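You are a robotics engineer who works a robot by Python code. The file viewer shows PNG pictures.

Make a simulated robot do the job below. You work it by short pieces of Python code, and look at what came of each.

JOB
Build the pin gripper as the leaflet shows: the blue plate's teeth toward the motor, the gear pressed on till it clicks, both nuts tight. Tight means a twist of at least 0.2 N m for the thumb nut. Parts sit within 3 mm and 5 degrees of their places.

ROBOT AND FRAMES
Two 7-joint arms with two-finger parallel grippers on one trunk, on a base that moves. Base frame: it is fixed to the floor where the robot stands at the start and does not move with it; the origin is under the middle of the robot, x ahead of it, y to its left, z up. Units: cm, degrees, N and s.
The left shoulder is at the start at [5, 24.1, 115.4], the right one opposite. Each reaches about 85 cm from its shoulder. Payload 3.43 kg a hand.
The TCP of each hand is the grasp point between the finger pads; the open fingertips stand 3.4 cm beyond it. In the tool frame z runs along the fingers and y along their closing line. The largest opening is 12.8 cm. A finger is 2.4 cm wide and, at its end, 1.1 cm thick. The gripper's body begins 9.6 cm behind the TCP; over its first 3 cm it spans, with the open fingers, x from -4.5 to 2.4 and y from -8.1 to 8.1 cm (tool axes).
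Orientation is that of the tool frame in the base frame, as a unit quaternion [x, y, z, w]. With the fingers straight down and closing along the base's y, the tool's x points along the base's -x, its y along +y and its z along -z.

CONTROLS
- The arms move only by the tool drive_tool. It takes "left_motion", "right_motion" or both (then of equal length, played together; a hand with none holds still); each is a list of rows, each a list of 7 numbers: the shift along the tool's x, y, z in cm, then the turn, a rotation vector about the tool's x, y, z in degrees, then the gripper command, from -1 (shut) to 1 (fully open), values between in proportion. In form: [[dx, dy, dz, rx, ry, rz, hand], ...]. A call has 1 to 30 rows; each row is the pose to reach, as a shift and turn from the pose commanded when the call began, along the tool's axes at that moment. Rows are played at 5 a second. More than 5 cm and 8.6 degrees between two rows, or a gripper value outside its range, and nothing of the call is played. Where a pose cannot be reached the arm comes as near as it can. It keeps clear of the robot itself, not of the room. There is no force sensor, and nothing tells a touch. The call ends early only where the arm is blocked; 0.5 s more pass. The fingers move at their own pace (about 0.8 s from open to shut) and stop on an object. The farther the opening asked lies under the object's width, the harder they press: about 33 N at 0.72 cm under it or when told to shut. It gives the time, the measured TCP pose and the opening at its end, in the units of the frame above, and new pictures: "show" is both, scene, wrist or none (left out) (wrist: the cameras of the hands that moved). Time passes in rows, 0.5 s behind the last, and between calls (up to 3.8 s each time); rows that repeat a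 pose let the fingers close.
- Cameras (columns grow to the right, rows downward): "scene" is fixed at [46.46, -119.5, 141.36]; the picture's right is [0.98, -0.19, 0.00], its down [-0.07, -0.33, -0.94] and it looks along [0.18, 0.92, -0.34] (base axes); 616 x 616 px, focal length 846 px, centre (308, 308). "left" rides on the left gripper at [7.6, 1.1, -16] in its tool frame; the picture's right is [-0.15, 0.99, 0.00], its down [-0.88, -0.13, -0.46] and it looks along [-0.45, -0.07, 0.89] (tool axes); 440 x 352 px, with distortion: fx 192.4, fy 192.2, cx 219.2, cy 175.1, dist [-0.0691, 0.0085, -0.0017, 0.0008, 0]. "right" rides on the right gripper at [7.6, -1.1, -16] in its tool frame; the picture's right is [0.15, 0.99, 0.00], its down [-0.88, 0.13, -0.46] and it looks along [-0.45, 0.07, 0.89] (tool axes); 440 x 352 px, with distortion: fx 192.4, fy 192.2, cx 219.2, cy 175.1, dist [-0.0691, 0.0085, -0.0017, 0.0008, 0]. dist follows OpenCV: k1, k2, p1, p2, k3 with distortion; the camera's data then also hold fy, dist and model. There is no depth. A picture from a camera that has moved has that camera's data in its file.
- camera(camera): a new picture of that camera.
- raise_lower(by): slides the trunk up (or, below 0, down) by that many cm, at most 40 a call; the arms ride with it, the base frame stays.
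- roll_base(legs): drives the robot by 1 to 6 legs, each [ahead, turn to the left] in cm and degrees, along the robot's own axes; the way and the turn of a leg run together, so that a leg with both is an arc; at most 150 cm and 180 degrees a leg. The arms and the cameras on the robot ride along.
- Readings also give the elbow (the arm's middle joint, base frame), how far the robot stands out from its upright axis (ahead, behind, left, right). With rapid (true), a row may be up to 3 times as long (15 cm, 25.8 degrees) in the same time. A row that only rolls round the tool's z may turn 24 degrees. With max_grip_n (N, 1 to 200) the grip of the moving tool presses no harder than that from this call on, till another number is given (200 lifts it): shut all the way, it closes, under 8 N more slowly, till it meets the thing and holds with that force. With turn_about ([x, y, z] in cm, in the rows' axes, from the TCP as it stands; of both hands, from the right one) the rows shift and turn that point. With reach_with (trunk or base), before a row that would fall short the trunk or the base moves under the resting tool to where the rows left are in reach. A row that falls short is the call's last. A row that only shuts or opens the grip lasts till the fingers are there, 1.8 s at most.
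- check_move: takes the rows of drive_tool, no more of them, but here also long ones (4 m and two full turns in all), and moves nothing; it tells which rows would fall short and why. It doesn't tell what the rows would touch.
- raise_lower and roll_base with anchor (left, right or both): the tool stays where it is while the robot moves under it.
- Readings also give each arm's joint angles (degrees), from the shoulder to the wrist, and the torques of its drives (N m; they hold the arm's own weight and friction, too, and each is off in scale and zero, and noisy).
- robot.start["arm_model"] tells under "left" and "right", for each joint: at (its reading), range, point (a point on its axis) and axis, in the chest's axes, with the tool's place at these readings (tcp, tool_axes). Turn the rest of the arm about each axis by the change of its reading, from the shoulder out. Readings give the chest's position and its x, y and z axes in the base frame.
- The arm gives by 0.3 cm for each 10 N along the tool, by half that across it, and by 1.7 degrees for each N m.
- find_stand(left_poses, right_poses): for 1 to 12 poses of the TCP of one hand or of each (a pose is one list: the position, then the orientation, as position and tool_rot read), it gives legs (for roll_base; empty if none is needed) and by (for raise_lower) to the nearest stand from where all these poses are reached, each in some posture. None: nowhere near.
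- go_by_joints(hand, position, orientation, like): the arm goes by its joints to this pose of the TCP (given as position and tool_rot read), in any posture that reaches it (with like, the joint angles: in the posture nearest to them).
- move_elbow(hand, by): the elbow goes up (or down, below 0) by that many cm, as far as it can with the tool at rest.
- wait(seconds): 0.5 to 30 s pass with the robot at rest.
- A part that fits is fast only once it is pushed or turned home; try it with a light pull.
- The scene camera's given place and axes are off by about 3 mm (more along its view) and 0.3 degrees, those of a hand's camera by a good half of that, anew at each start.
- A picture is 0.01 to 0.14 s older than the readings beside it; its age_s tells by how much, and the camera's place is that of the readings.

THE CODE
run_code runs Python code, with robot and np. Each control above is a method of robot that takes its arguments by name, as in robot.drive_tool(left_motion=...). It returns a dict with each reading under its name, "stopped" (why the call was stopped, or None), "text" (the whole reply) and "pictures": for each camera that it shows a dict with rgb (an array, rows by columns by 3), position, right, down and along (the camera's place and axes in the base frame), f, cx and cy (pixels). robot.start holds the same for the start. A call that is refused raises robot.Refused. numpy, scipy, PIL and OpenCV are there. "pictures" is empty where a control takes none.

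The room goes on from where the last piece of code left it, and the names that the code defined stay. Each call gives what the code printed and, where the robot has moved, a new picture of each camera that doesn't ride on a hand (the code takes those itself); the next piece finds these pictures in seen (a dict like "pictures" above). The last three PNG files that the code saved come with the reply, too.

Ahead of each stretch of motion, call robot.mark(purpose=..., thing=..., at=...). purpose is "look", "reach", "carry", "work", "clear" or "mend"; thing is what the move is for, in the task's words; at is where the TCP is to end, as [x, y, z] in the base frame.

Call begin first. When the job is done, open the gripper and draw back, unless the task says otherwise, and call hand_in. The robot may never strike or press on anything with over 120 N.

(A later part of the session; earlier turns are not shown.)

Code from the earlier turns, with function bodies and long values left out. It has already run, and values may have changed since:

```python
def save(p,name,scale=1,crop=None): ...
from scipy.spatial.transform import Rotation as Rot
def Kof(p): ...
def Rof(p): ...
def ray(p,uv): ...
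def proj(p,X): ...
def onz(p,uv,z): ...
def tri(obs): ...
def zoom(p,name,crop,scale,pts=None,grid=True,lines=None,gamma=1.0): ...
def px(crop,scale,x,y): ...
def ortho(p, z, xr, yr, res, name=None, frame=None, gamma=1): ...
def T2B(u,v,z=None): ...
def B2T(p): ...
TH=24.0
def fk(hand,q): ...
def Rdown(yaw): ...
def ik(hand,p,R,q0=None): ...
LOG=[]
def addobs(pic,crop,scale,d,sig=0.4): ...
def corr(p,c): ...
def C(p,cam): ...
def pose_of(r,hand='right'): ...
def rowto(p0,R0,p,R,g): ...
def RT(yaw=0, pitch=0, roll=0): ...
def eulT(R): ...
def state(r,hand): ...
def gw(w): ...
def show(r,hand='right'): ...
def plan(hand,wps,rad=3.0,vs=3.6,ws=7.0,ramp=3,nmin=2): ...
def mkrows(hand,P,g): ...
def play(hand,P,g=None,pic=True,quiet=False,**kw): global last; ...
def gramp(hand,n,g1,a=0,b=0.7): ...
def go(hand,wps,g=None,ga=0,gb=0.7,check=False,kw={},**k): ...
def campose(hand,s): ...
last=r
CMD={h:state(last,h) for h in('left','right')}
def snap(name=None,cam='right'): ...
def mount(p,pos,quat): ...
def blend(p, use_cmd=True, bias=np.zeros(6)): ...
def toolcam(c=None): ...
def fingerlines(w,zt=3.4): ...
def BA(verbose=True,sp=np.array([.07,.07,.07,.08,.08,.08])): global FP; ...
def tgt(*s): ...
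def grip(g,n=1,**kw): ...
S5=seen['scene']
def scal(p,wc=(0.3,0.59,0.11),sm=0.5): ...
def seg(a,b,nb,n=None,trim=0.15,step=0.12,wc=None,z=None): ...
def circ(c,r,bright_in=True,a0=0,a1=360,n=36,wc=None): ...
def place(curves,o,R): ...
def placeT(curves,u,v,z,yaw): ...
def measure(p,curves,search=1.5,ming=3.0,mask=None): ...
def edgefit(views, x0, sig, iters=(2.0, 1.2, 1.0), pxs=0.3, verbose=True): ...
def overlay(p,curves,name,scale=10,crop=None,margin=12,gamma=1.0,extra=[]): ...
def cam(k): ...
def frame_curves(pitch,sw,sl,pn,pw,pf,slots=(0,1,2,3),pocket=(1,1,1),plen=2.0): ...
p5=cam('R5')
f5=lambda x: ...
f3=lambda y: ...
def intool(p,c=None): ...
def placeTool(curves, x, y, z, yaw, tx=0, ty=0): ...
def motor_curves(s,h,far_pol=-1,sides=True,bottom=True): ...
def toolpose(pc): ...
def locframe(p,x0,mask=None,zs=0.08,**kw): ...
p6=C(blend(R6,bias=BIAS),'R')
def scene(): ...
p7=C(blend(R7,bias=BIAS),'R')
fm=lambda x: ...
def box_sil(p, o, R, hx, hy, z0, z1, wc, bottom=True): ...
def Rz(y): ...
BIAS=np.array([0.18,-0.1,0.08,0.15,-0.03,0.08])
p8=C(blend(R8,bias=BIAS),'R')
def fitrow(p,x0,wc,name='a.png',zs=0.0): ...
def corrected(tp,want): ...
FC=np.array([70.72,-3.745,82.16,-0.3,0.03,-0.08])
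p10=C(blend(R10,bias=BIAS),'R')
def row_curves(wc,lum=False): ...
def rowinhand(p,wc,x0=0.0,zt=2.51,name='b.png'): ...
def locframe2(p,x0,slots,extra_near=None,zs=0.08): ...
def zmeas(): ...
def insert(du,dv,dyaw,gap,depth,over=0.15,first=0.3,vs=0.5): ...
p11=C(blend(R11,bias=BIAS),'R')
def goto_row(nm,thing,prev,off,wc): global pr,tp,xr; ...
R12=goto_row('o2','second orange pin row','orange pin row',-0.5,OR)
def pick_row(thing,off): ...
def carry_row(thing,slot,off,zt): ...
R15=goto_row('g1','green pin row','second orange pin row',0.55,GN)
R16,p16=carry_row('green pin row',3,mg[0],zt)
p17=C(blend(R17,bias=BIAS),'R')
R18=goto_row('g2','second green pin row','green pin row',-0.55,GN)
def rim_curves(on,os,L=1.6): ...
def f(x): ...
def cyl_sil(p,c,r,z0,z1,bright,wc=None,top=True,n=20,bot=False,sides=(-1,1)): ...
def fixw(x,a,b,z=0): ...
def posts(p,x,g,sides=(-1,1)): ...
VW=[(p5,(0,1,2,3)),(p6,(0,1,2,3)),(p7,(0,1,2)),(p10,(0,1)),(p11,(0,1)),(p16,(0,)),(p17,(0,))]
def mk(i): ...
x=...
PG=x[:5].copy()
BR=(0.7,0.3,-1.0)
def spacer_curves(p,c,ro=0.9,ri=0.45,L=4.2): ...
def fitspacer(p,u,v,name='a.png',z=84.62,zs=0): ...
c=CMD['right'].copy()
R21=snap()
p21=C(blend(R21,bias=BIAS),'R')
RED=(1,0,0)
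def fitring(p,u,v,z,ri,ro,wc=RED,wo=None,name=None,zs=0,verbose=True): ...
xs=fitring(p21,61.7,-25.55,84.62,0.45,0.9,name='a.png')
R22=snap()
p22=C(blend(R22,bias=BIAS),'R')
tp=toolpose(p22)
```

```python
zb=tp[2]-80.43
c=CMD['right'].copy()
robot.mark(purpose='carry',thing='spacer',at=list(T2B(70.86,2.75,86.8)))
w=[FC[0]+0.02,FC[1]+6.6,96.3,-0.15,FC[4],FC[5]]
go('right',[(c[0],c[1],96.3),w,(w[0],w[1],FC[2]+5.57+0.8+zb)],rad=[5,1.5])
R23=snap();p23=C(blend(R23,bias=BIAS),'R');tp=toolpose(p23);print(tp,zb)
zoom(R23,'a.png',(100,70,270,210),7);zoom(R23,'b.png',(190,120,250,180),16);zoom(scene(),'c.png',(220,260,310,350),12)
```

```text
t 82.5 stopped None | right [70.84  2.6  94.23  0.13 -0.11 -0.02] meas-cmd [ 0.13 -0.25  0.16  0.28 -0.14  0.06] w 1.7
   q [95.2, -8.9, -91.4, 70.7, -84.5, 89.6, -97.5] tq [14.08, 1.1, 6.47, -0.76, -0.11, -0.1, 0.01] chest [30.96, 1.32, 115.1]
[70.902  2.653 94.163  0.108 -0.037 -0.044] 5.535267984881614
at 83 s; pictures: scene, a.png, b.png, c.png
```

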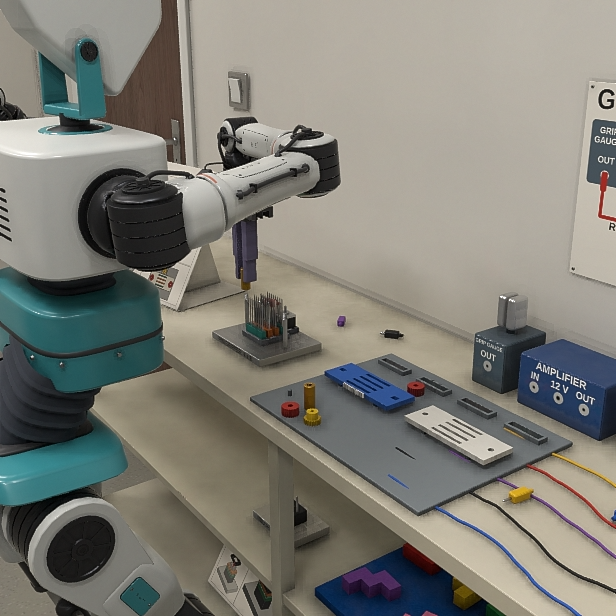

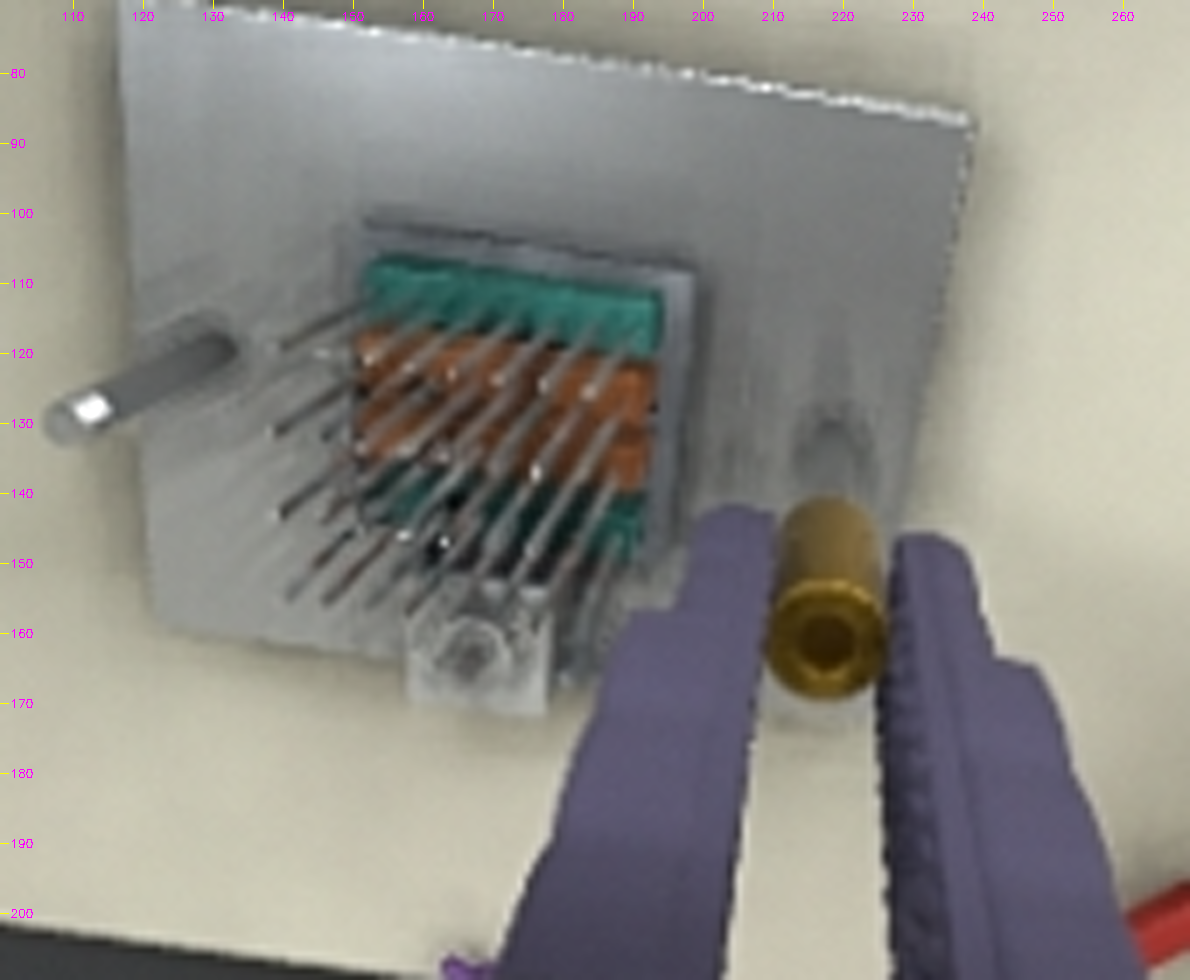

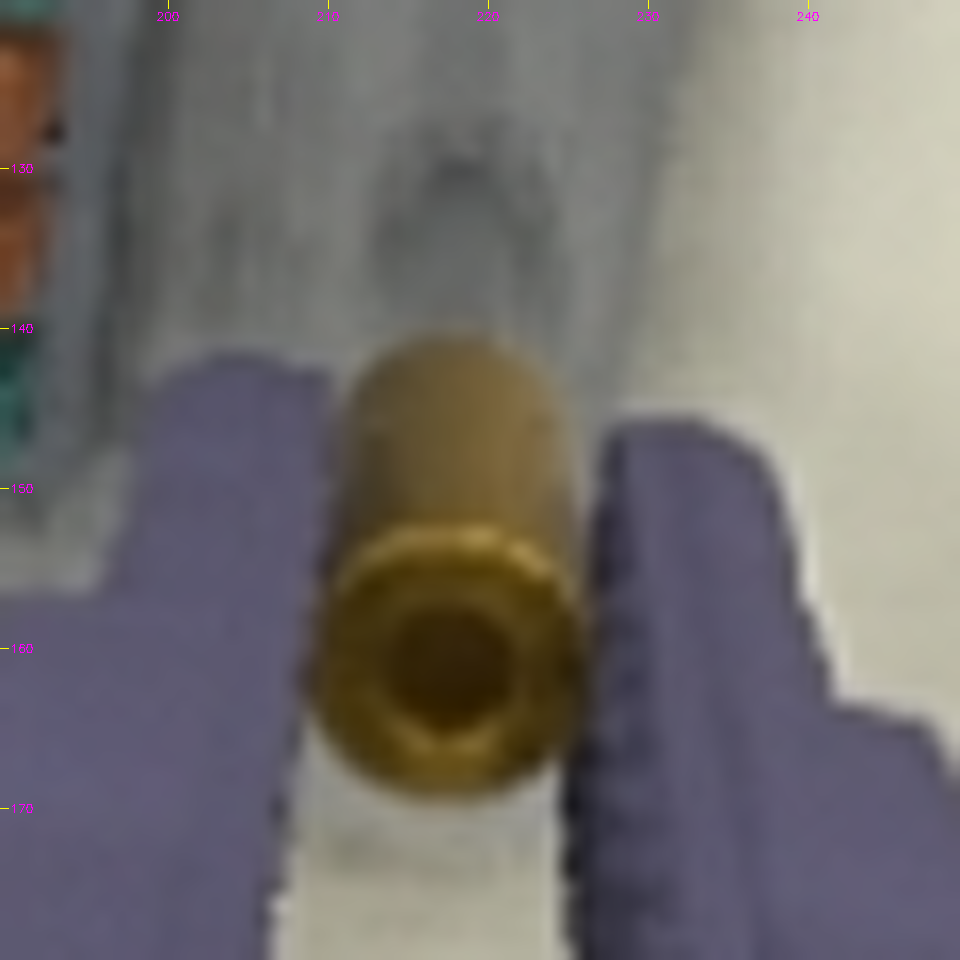

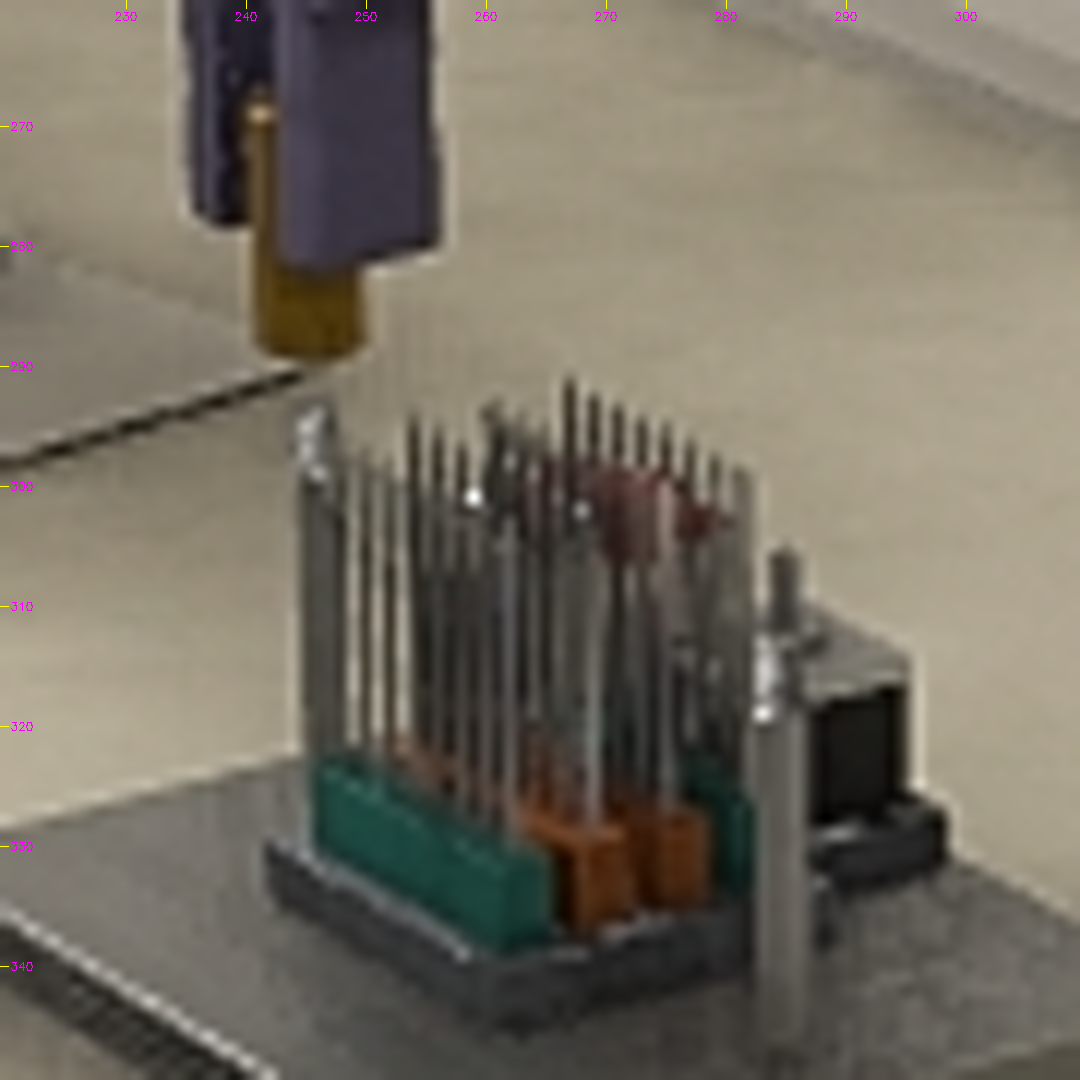

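```python
PG[:]=[0,6.6,0.396,5.53,0.398]
def rim2(sides=(-1,1),L=4.5):
    return [seg((-3.09,-3.4,0),(-3.09,3.4,0),(1,0,0),n=30,trim=0.3)]+[seg((-3.09,s*3.4,0),(-3.09+L,s*3.4,0),(0,-s,0),n=24,trim=0.2) for s in sides]
def locfix(p,sides,psides,L=4.5,zs=0.06,x0=(70.86,-3.85,82.23,-0.05),name='a.png',extra=None):
    f=lambda x:(p,placeT(rim2(sides,L),*x)+posts(p,x,PG,psides)+(extra(x) if extra else []))
    x=edgefit([(f,None)],x0,[1,1,zs,0.2],iters=(1.5,1,1)); overlay(*f(x),name,extra=[circ(fixw(x,0,s*6.6,-1.0),0.4)['P'] for s in(-1,1)]); return x
def spacer_inhand(R,zb,name='b.png'):
    t=intool(R)
    def f(x):
        top=placeTool([circ((0,0,0),0.42,False,wc=RED,n=24),circ((0,0,0),0.89,False,-60,60,n=14,wc=(0,0,1))],x[0],x[1],zb-4.2,0)
        bot=placeTool([circ((0,0,0),0.88,False,105,255,n=16,wc=(0,0.2,0.8))],x[2],x[3],zb,0)
        return t,top+bot
    m=edgefit([(f,None)],[0.05,0.01,0.05,0.01],[1,1,1,1],iters=(2,1.2,1));overlay(*f(m),name);return m
fx=locfix(p23,(1,),(-1,))
m=spacer_inhand(R23,zb)
pt=B2T(fixw(fx,0,6.6,5.57));bt=B2T(T2B(*tp[:3])+RT(*tp[3:]).apply([m[2],m[3],zb]));print('post',pt,'spacer bottom',bt,'err',pt-bt)
def scene_x(Sp,c,r,z0,z1,bright,wc=None,sides=(-1,1)):
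    # sideways place of an upright cylinder in the scene picture, cm along the picture's right
    p=C(Sp,'S'); d=c[:2]-p['position'][:2];d/=np.linalg.norm(d);e=np.array([d[1],-d[0],0])
    f=lambda x:(p,cyl_sil(p,c+e*x[0],x[1],z0,z1,bright,wc=wc,top=False,n=10,sides=sides))
    x=edgefit([(f,None)],[0,r],[1,0.1 if len(sides)==2 else 0],iters=(2.5,1.5,1),verbose=False); return x,B2T(e),f(x)
S23=scene()
c=T2B(70.86,2.75,0)
a=scene_x(S5,c,0.4,83,86.3,False);b=scene_x(S23,c,0.9,88.7,89.5,False,wc=(0,0.3,0.7));print('scene: post',a[0],'spacer',b[0],'dir',a[1])
overlay(*b[2],'c.png')
```

```text
edges used 105 of 112 rms px 0.21 
 x [70.923 -3.908 82.171 -0.216] 
 sd [0.021 0.026 0.072 0.18 ]
edges used 54 of 54 rms px 0.27 
 x [ 0.118  0.002 -0.014 -0.029] 
 sd [0.016 0.022 0.027 0.039]
post [70.948  2.692 87.741] spacer bottom [70.919  2.62  88.628] err [ 0.029  0.072 -0.887]
scene: post [-0.011  0.381] spacer [-0.077  0.836] dir [ 0.861 -0.508  0.   ]
at 83 s; pictures: a.png, b.png, c.png
```

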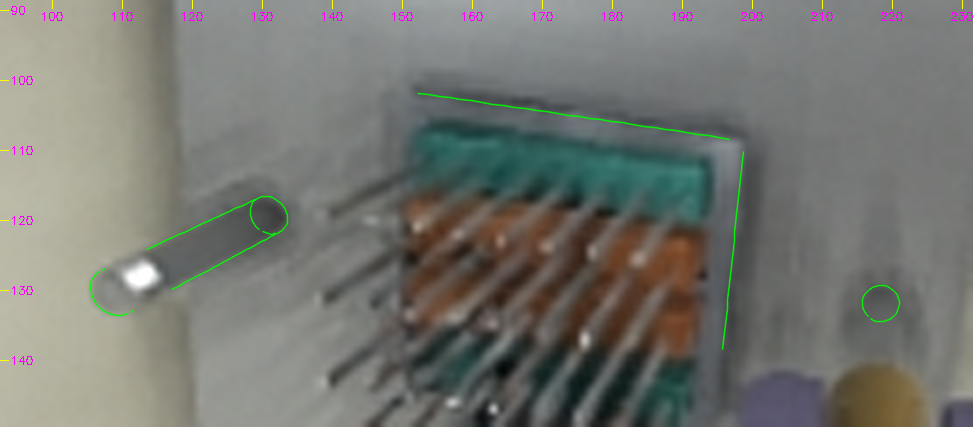

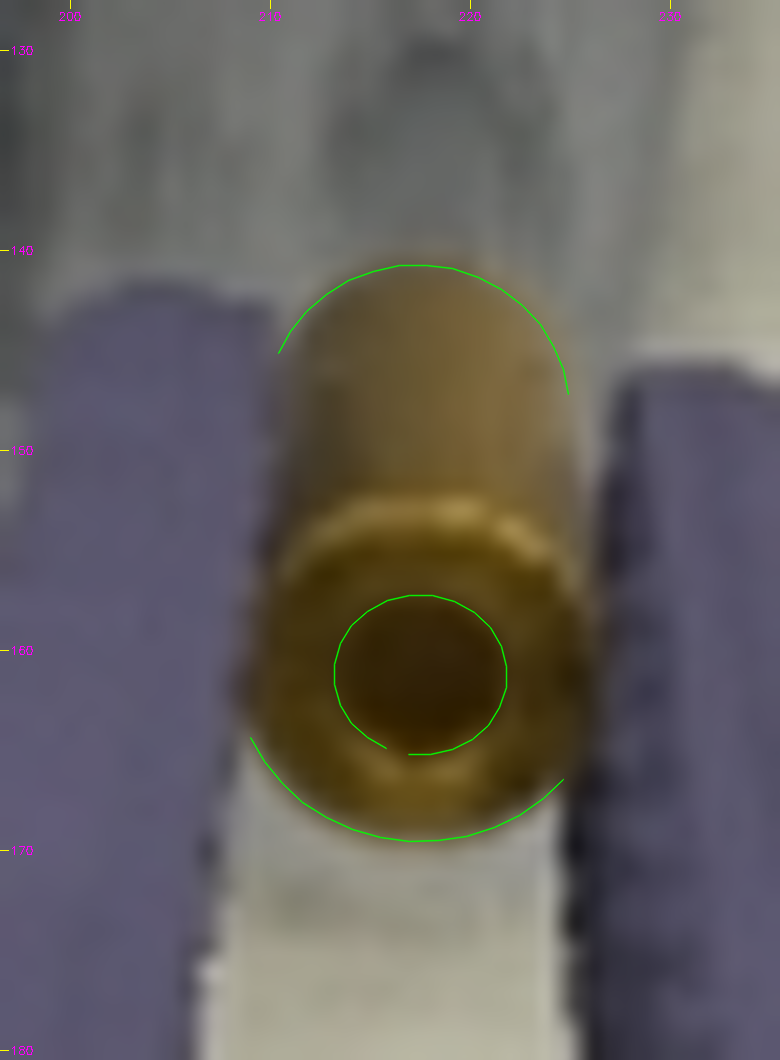

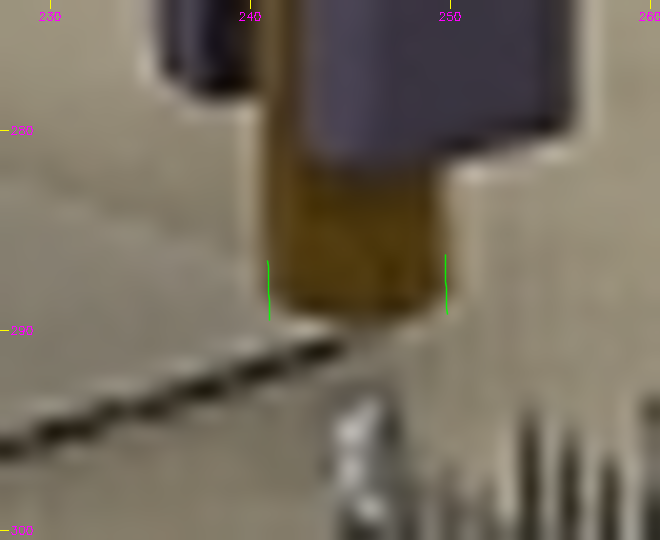

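```python
def jac(q):
    p0,R0_,_=fk('right',q);J=np.zeros((6,7))
    for i in range(7):
        d=np.array(q,float);d[i]+=0.01;p,R,_=fk('right',d)
        J[:3,i]=(p-p0)/100/np.radians(0.01);J[3:,i]=Rot.from_matrix(R@R0_.T).as_rotvec()/np.radians(0.01)
    return J
def force(r0,r1):
    J=jac(r1['right_joint angles'])[:3];d=np.array(r1['right_joint torques'])-np.array(r0['right_joint torques'])
    w=1/np.array([.7,.6,.3,.35,.1,.1,.05])
    F=np.linalg.lstsq((J.T*w[:,None]),d*w,rcond=None)[0]   # force that the hand exerts
    return B2T(np.array(r1['chest axes']).T@F)
def fkz(r): return fk('right',r['right_joint angles'])[0][2]+r['chest position'][2]
for i in range(len(LOG)-1):
    a,b=LOG[i],LOG[i+1]
    if a[0]==b[0]=='right' and np.linalg.norm(a[1][:2]-b[1][:2])<0.3 and 0.5<a[1][2]-b[1][2]<2: print(b[2]['time'],'dz cmd %.2f fk %.2f'%(b[1][2]-a[1][2],fkz(b[2])-fkz(a[2])),force(a[2],b[2]))
def down(dz,du=0,dv=0,dyaw=0,vs=0.5,ref=None,lat=None):
    r0=last;c=CMD['right'].copy();b=c.copy();b[0]+=du;b[1]+=dv;b[3]+=dyaw;b[2]-=dz
    wps=[b]
    if lat is not None: a=b.copy();a[2]=c[2]-lat;wps=[a,b]
    r=go('right',wps,vs=vs,ramp=1 if dz<3 else 2,rad=0.05)
    F=force(ref or r0,r);lag=dz-(fkz(r0)-fkz(r));print('   force',F.round(1),'lag %.2f'%lag);return F,lag
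rh=last
F,lag=down(0.88+0.35,0.09,0.035,vs=0.3,lat=0.5)
if F[2]>-4 and lag<0.2:
    F,lag=down(3.0,vs=1.0,ref=rh)
R24=snap();zoom(R24,'a.png',(170,110,270,210),9);zoom(scene(),'c.png',(220,260,310,350),12)
```

```text
22.4 dz cmd -1.85 fk -1.74 [-0.403 -0.258 -2.573]
32.7 dz cmd -1.05 fk -0.93 [-1.444 -0.308 -1.995]
33.5 dz cmd -0.85 fk -0.66 [ 1.564  0.615 -5.909]
46.0 dz cmd -1.07 fk -1.07 [-0.853 -0.659  0.768]
46.8 dz cmd -0.85 fk -0.70 [ 0.731  0.936 -5.494]
58.3 dz cmd -1.08 fk -1.08 [ 0.261  0.164 -0.517]
59.1 dz cmd -0.85 fk -0.62 [ 0.348  0.045 -4.209]
73.1 dz cmd -1.60 fk -1.51 [ 0.429  0.187 -0.634]
73.9 dz cmd -0.85 fk -0.69 [ 0.26   1.09  -5.284]
t 83.8 stopped None | right [70.88  2.8  93.08  0.13 -0.11 -0.02] meas-cmd [ 0.08 -0.08  0.24  0.28 -0.14  0.06] w 1.7
   q [94.1, -9.0, -92.3, 70.6, -85.3, 88.6, -97.6] tq [13.66, 1.19, 6.44, -0.23, -0.06, -0.08, 0.07] chest [30.95, 1.32, 115.1]
   force [-0.4 -0.  -0.4] lag 0.04
t 85.1 stopped None | right [70.96  2.83 89.96  0.13 -0.11 -0.02] meas-cmd [ 0.16 -0.05  0.12  0.28 -0.14  0.06] w 1.7
   q [91.2, -9.2, -94.6, 70.3, -87.3, 85.9, -97.6] tq [13.91, -0.29, 6.41, -0.55, -0.05, -0.05, -0.02] chest [30.95, 1.32, 115.1]
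   force [-0.5  0.  -0.3] lag -0.09
at 85 s; pictures: scene, a.png, c.png
```

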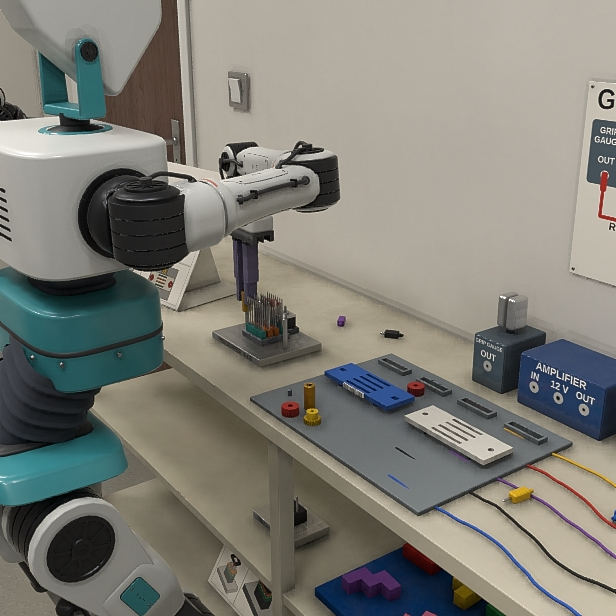

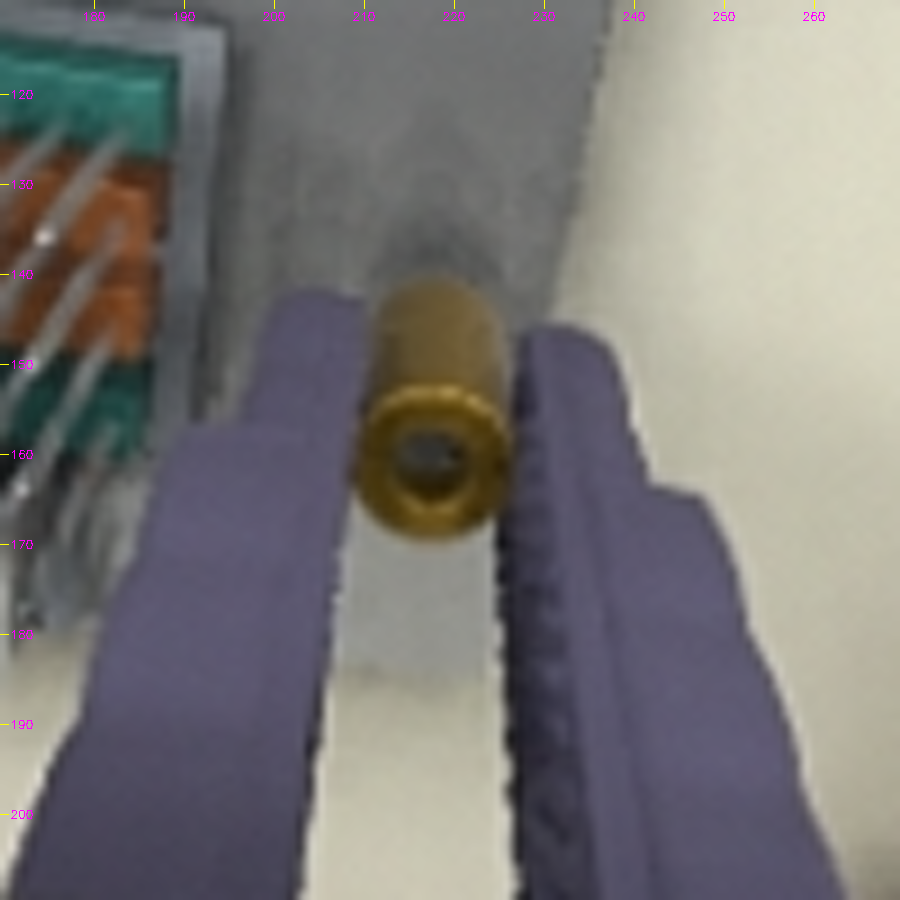

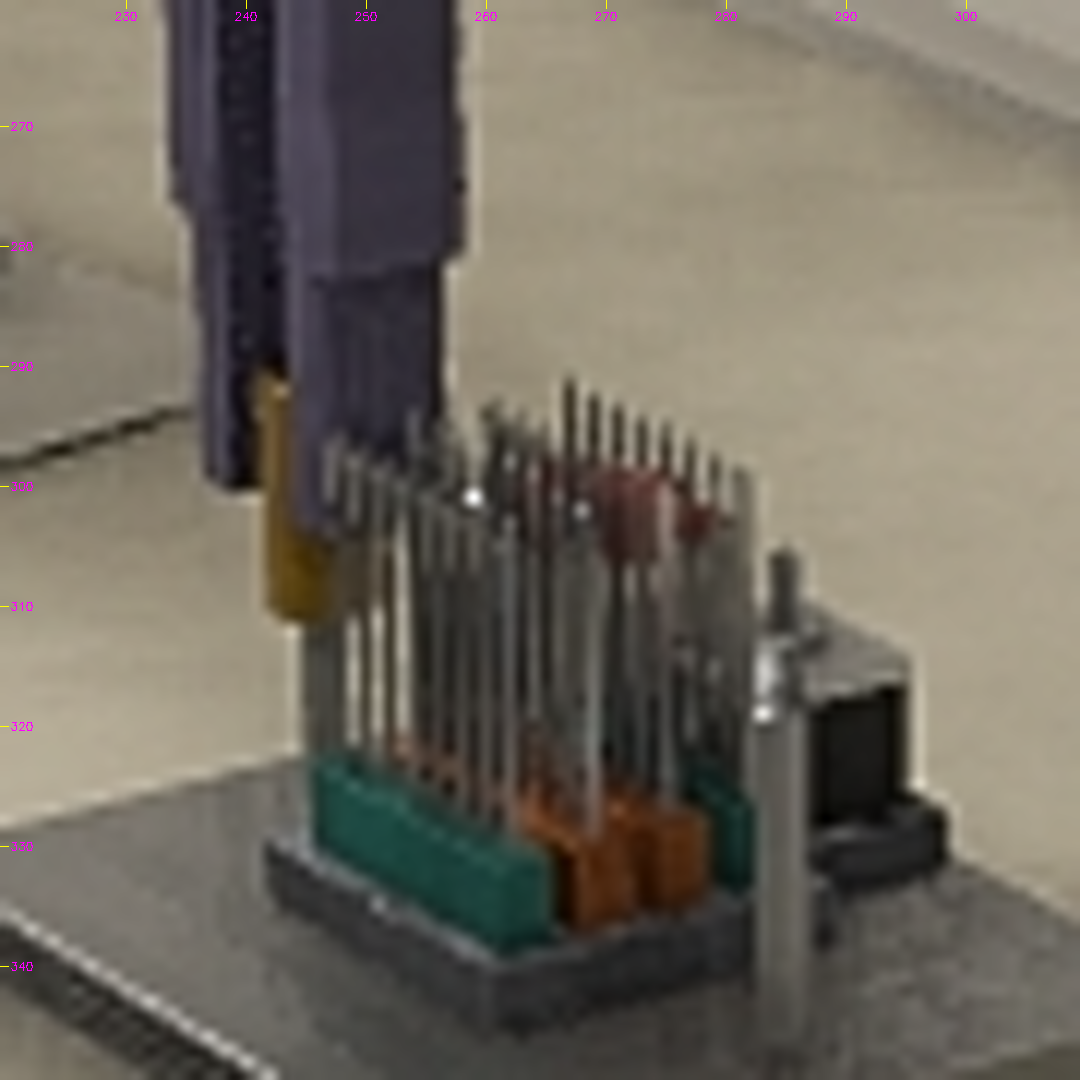

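```python
F,lag=down(3.33,vs=1.0,ref=rh)
if F[2]<-2 or lag>0.08:
    c=CMD['right'].copy()
    robot.mark(purpose='clear',thing='spacer',at=list(T2B(c[0],c[1],94)))
    grip(gw(2.6),quiet=True)
    robot.mark(purpose='reach',thing='second spacer',at=list(T2B(61.66,-31.03,86)))
    r=go('right',[(c[0],c[1],94.6),tgt(61.7,-31.03,94.6,0,0,0),tgt(61.7,-31.03,88.8,0,0,0)],g=gw(3.2),ga=0.35,gb=0.7,rad=[1.6,4])
    R25=snap();p25=C(blend(R25,bias=BIAS),'R');tp=toolpose(p25);print(tp)
    xs=fitring(p25,61.68,-31.03,84.62,0.43,0.9,name='a.png')
zoom(scene(),'c.png',(220,260,310,350),12)
```

```text
t 86.6 stopped None | right [70.87  2.79 86.81  0.13 -0.11 -0.02] meas-cmd [ 0.07 -0.09  0.3   0.28 -0.14  0.06] w 1.7
   q [88.2, -9.5, -97.0, 69.6, -89.4, 83.1, -97.8] tq [12.58, -0.45, 5.55, -0.35, -0.01, -0.06, -0.05] chest [30.94, 1.31, 115.11]
   force [-0.8  0.1 -3.4] lag 0.15
t 90.9 stopped None | right [ 61.69 -31.1   88.77  -0.1   -0.22  -0.05] meas-cmd [ 0.17 -0.17  0.05  0.05 -0.25  0.03] w 3.12
   q [89.7, 59.8, -96.1, 135.2, -94.8, 85.7, -101.1] tq [8.33, -0.44, 4.99, 0.36, -0.12, -0.07, 0.06] chest [31.05, 1.26, 115.22]
[ 61.755 -31.076  88.803  -0.045  -0.075  -0.08 ]
edges used 59 of 60 rms px 0.16 
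 x [ 61.667 -31.053  84.62    0.407   0.897] 
 sd [0.015 0.015 0.    0.015 0.014]
at 91 s; pictures: scene, a.png, c.png
```

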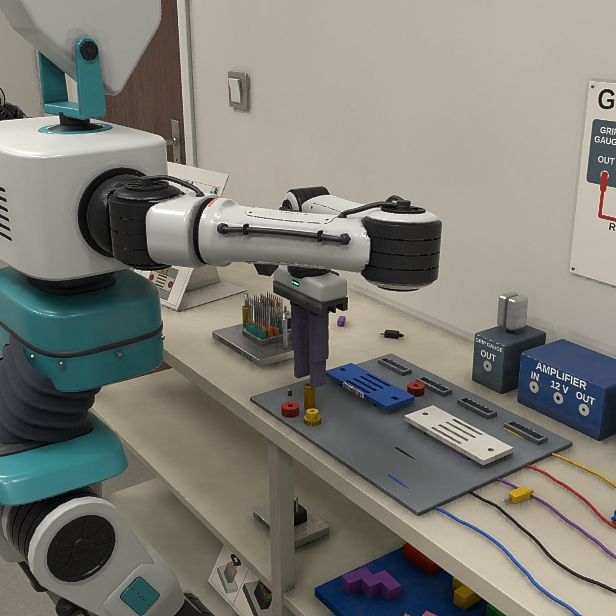

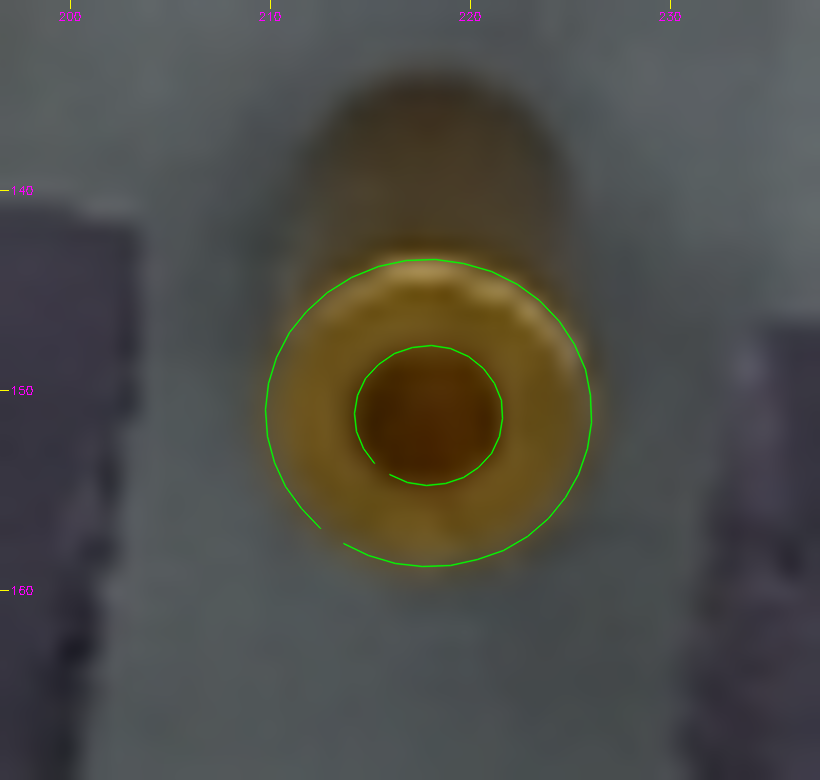

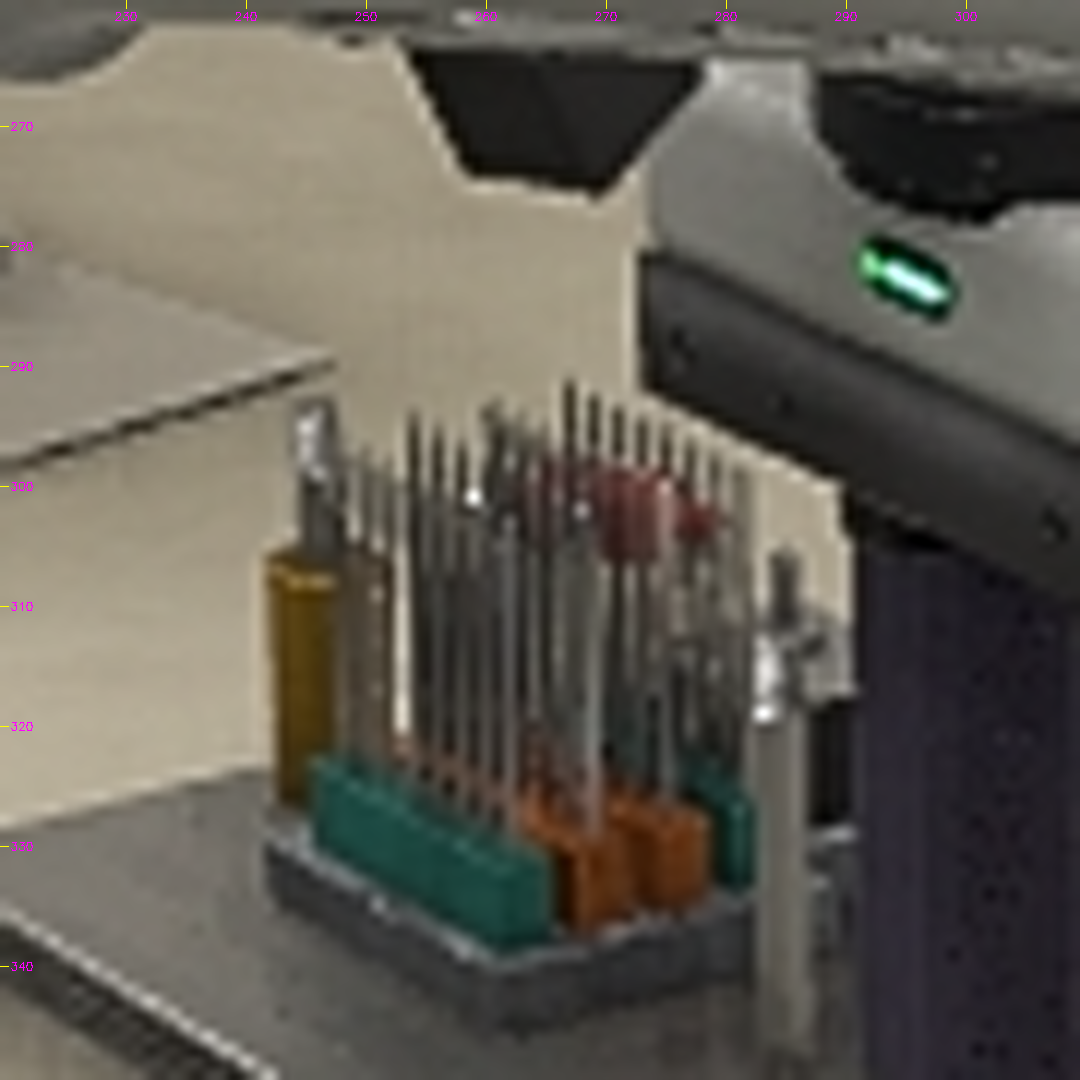

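```python
robot.mark(purpose='reach',thing='second spacer',at=list(T2B(xs[0],xs[1],86)))
go('right',[corrected(tp,[xs[0],xs[1],85.9,0,0,0])],g=gw(2.6),vs=1.2,ramp=1.5,kw=dict(quiet=True))
grip(-1)
assert 1.55<last['right_gripper_width']<1.9
R26=snap();tp=toolpose(C(blend(R26,bias=BIAS),'R'));print(tp)
zb=tp[2]-80.43
c=CMD['right'].copy()
robot.mark(purpose='carry',thing='second spacer',at=list(T2B(70.86,-10.45,86.8)))
w=[FC[0]+0.06,FC[1]-6.6,95.6,-0.15,FC[4],FC[5]]
go('right',[(c[0],c[1],95.6),w,(w[0],w[1],FC[2]+5.57+0.8+zb)],rad=[5.5,1.2])
R27=snap();p27=C(blend(R27,bias=BIAS),'R');tp=toolpose(p27);print(tp,zb)
fx=locfix(p27,(-1,),())
m=spacer_inhand(R27,zb)
pt=B2T(fixw(fx,0,-6.6,5.57));bt=B2T(T2B(*tp[:3])+RT(*tp[3:]).apply([(m[0]+m[2])/2,0,zb]));print('post',pt,'spacer bottom',bt,'err',pt-bt)
S27=scene();c=T2B(70.86,-10.45,0)
a=scene_x(S5,c,0.4,86,87.6,False);b=scene_x(S27,c,0.9,88.7,89.5,False,wc=(0,0.3,0.7));print('scene: post',a[0],'spacer',b[0],'dir',a[1])
zoom(S27,'c.png',(250,270,320,340),14,lines=[proj(b[2][0],q['P']) for q in b[2][1]+a[2][1]])
```

```text
t 93.0 stopped None | right [ 61.66 -31.03  86.04  -0.1   -0.06  -0.25] meas-cmd [ 0.23 -0.12  0.22  0.01 -0.17 -0.25] w 1.72
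   q [88.3, 58.9, -101.2, 134.4, -99.7, 81.7, -100.5] tq [8.0, 0.65, 4.41, 1.04, 0.12, 0.01, 0.01] chest [31.03, 1.25, 115.25]
[ 61.694 -31.024  85.964  -0.037   0.022  -0.108]
t 95.6 stopped None | right [ 70.81 -10.45  94.25   0.13   0.05  -0.22] meas-cmd [ 0.06 -0.1   0.19  0.28  0.02 -0.14] w 1.72
   q [95.9, 15.6, -91.9, 96.5, -84.5, 89.2, -96.0] tq [13.41, 0.75, 6.45, -0.5, -0.07, -0.09, 0.07] chest [31.06, 1.22, 115.02]
[ 70.892 -10.43   94.163   0.027   0.012  -0.124] 5.534074014504071
edges used 54 of 54 rms px 0.23 
 x [70.881 -3.835 82.23  -0.095] 
 sd [0.021 0.023 0.06  0.207]
edges used 54 of 54 rms px 0.22 
 x [ 0.037 -0.003 -0.074  0.028] 
 sd [0.016 0.019 0.025 0.032]
post [ 70.87  -10.435  87.8  ] spacer bottom [ 70.91  -10.442  88.629] err [-0.039  0.006 -0.829]
scene: post [-0.024  0.367] spacer [-0.065  0.953] dir [ 0.836 -0.548  0.   ]
at 96 s; pictures: scene, a.png, b.png, c.png
```

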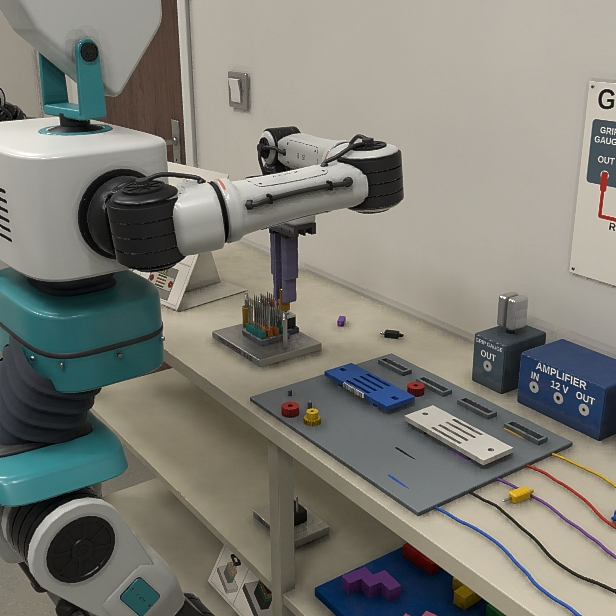

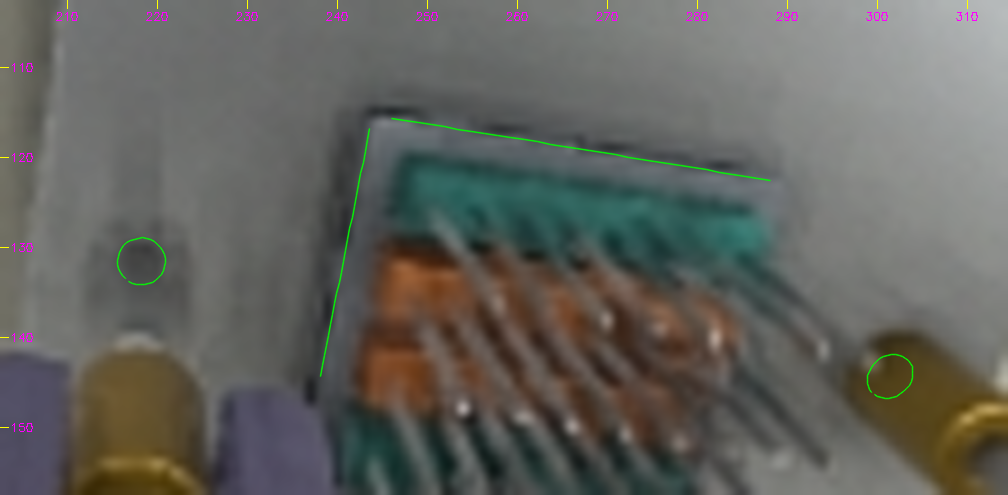

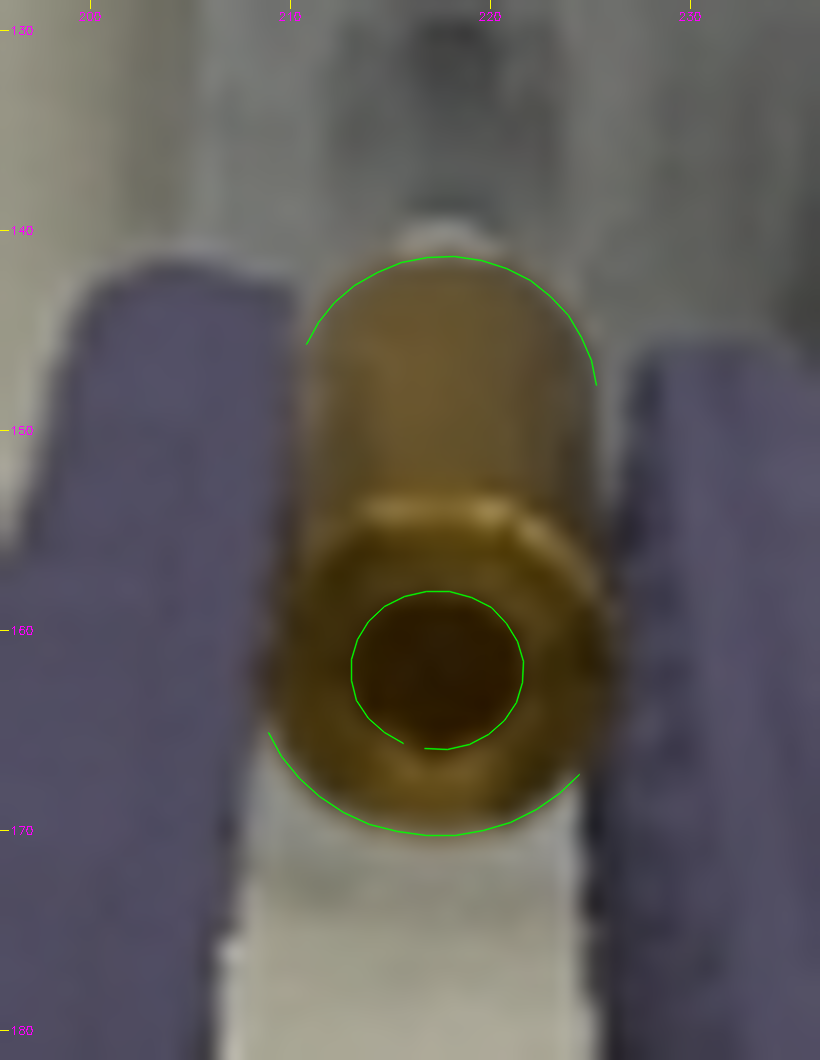

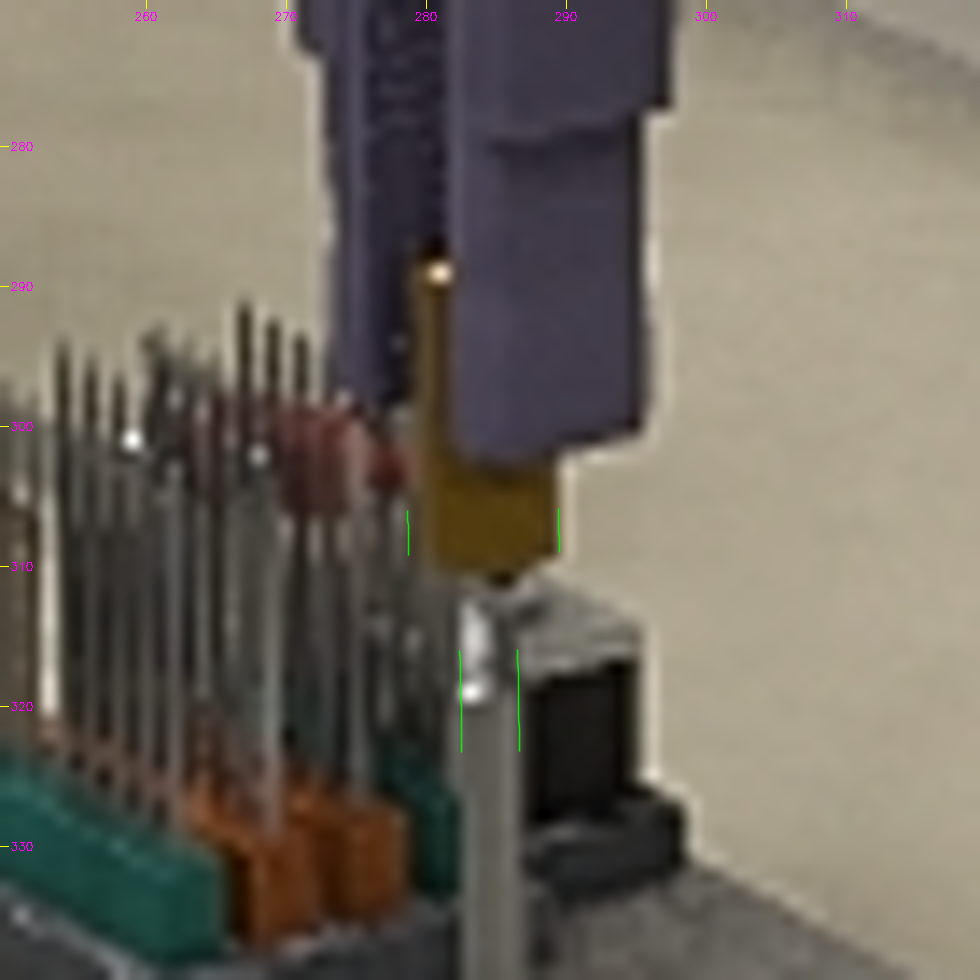

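```python
rh=last
F,lag=down(0.83+0.35,-0.04,0.005,vs=0.3,lat=0.5)
if F[2]>-3 and lag<0.17:
    F,lag=down(6.33,vs=1.2,ref=rh)
R28=snap();zoom(R28,'a.png',(170,110,290,210),9);zoom(scene(),'c.png',(230,270,320,360),12)
```

```text
t 96.9 stopped None | right [ 70.82 -10.46  92.92  -0.1    0.16  -0.2 ] meas-cmd [ 0.11 -0.11  0.04  0.05  0.13 -0.12] w 1.72
   q [94.8, 15.7, -92.8, 96.8, -85.5, 88.2, -95.8] tq [13.44, -0.44, 6.35, -0.92, -0.01, 0.02, 0.02] chest [31.06, 1.23, 115.02]
   force [-0.2 -0.3 -0. ] lag -0.04
t 98.7 stopped None | right [ 70.72 -10.39  86.85   0.01  -0.09  -0.14] meas-cmd [ 0.01 -0.05  0.3   0.16 -0.12 -0.06] w 1.72
   q [89.0, 15.3, -97.2, 96.4, -92.0, 82.8, -95.5] tq [12.1, -0.58, 5.91, -0.09, -0.2, -0.21, -0.03] chest [31.04, 1.22, 115.02]
   force [ 0.2  0.7 -2.6] lag 0.13
at 99 s; pictures: scene, a.png, c.png
```

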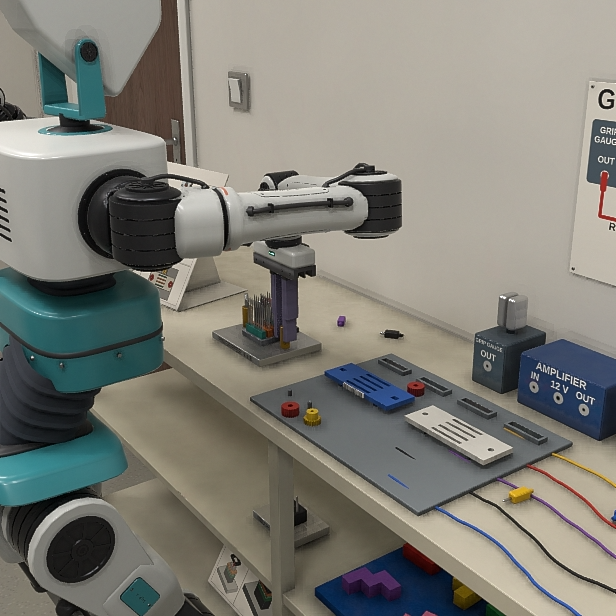

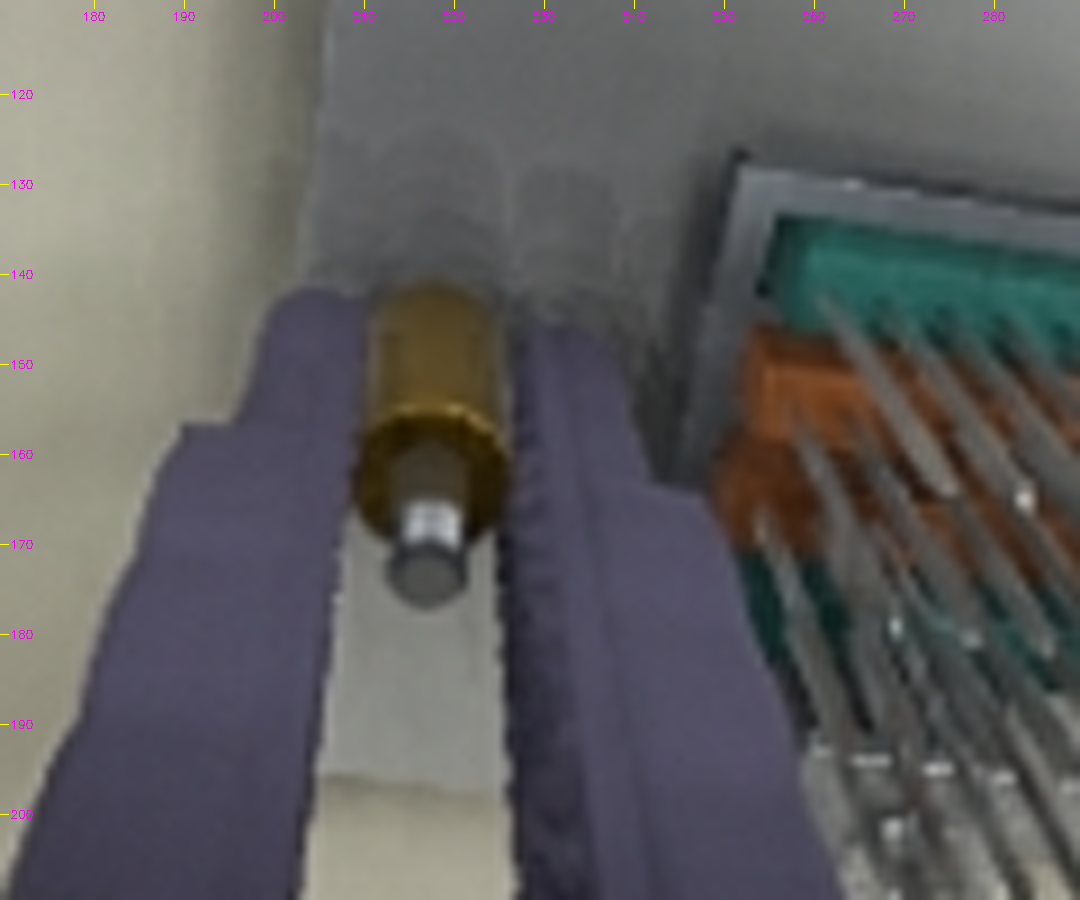

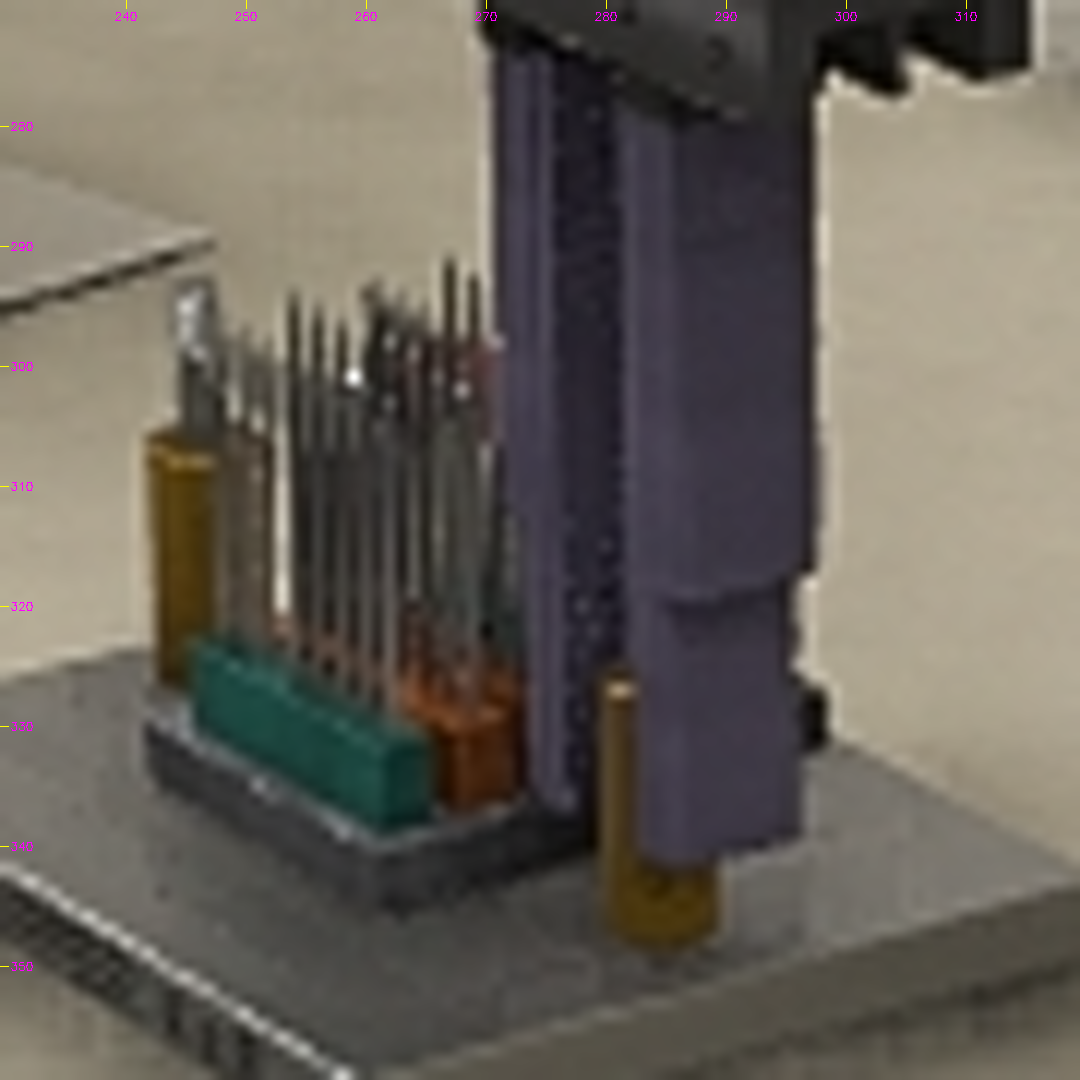

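```python
p15=C(blend(R15,bias=BIAS),'R');p12=C(blend(R12,bias=BIAS),'R');p18=C(blend(R18,bias=BIAS),'R')
ortho(p8,82.25,(67,78),(-42,-22),0.018,'a.png',frame=((0,0),TH),gamma=0.7)
ortho(p12,82.25,(67,78),(-62,-42),0.018,'b.png',frame=((0,0),TH))
zoom(scene(),'c.png',(315,350,425,420),11,gamma=0.7)
```

```text
at 99 s; pictures: a.png, b.png, c.png
```

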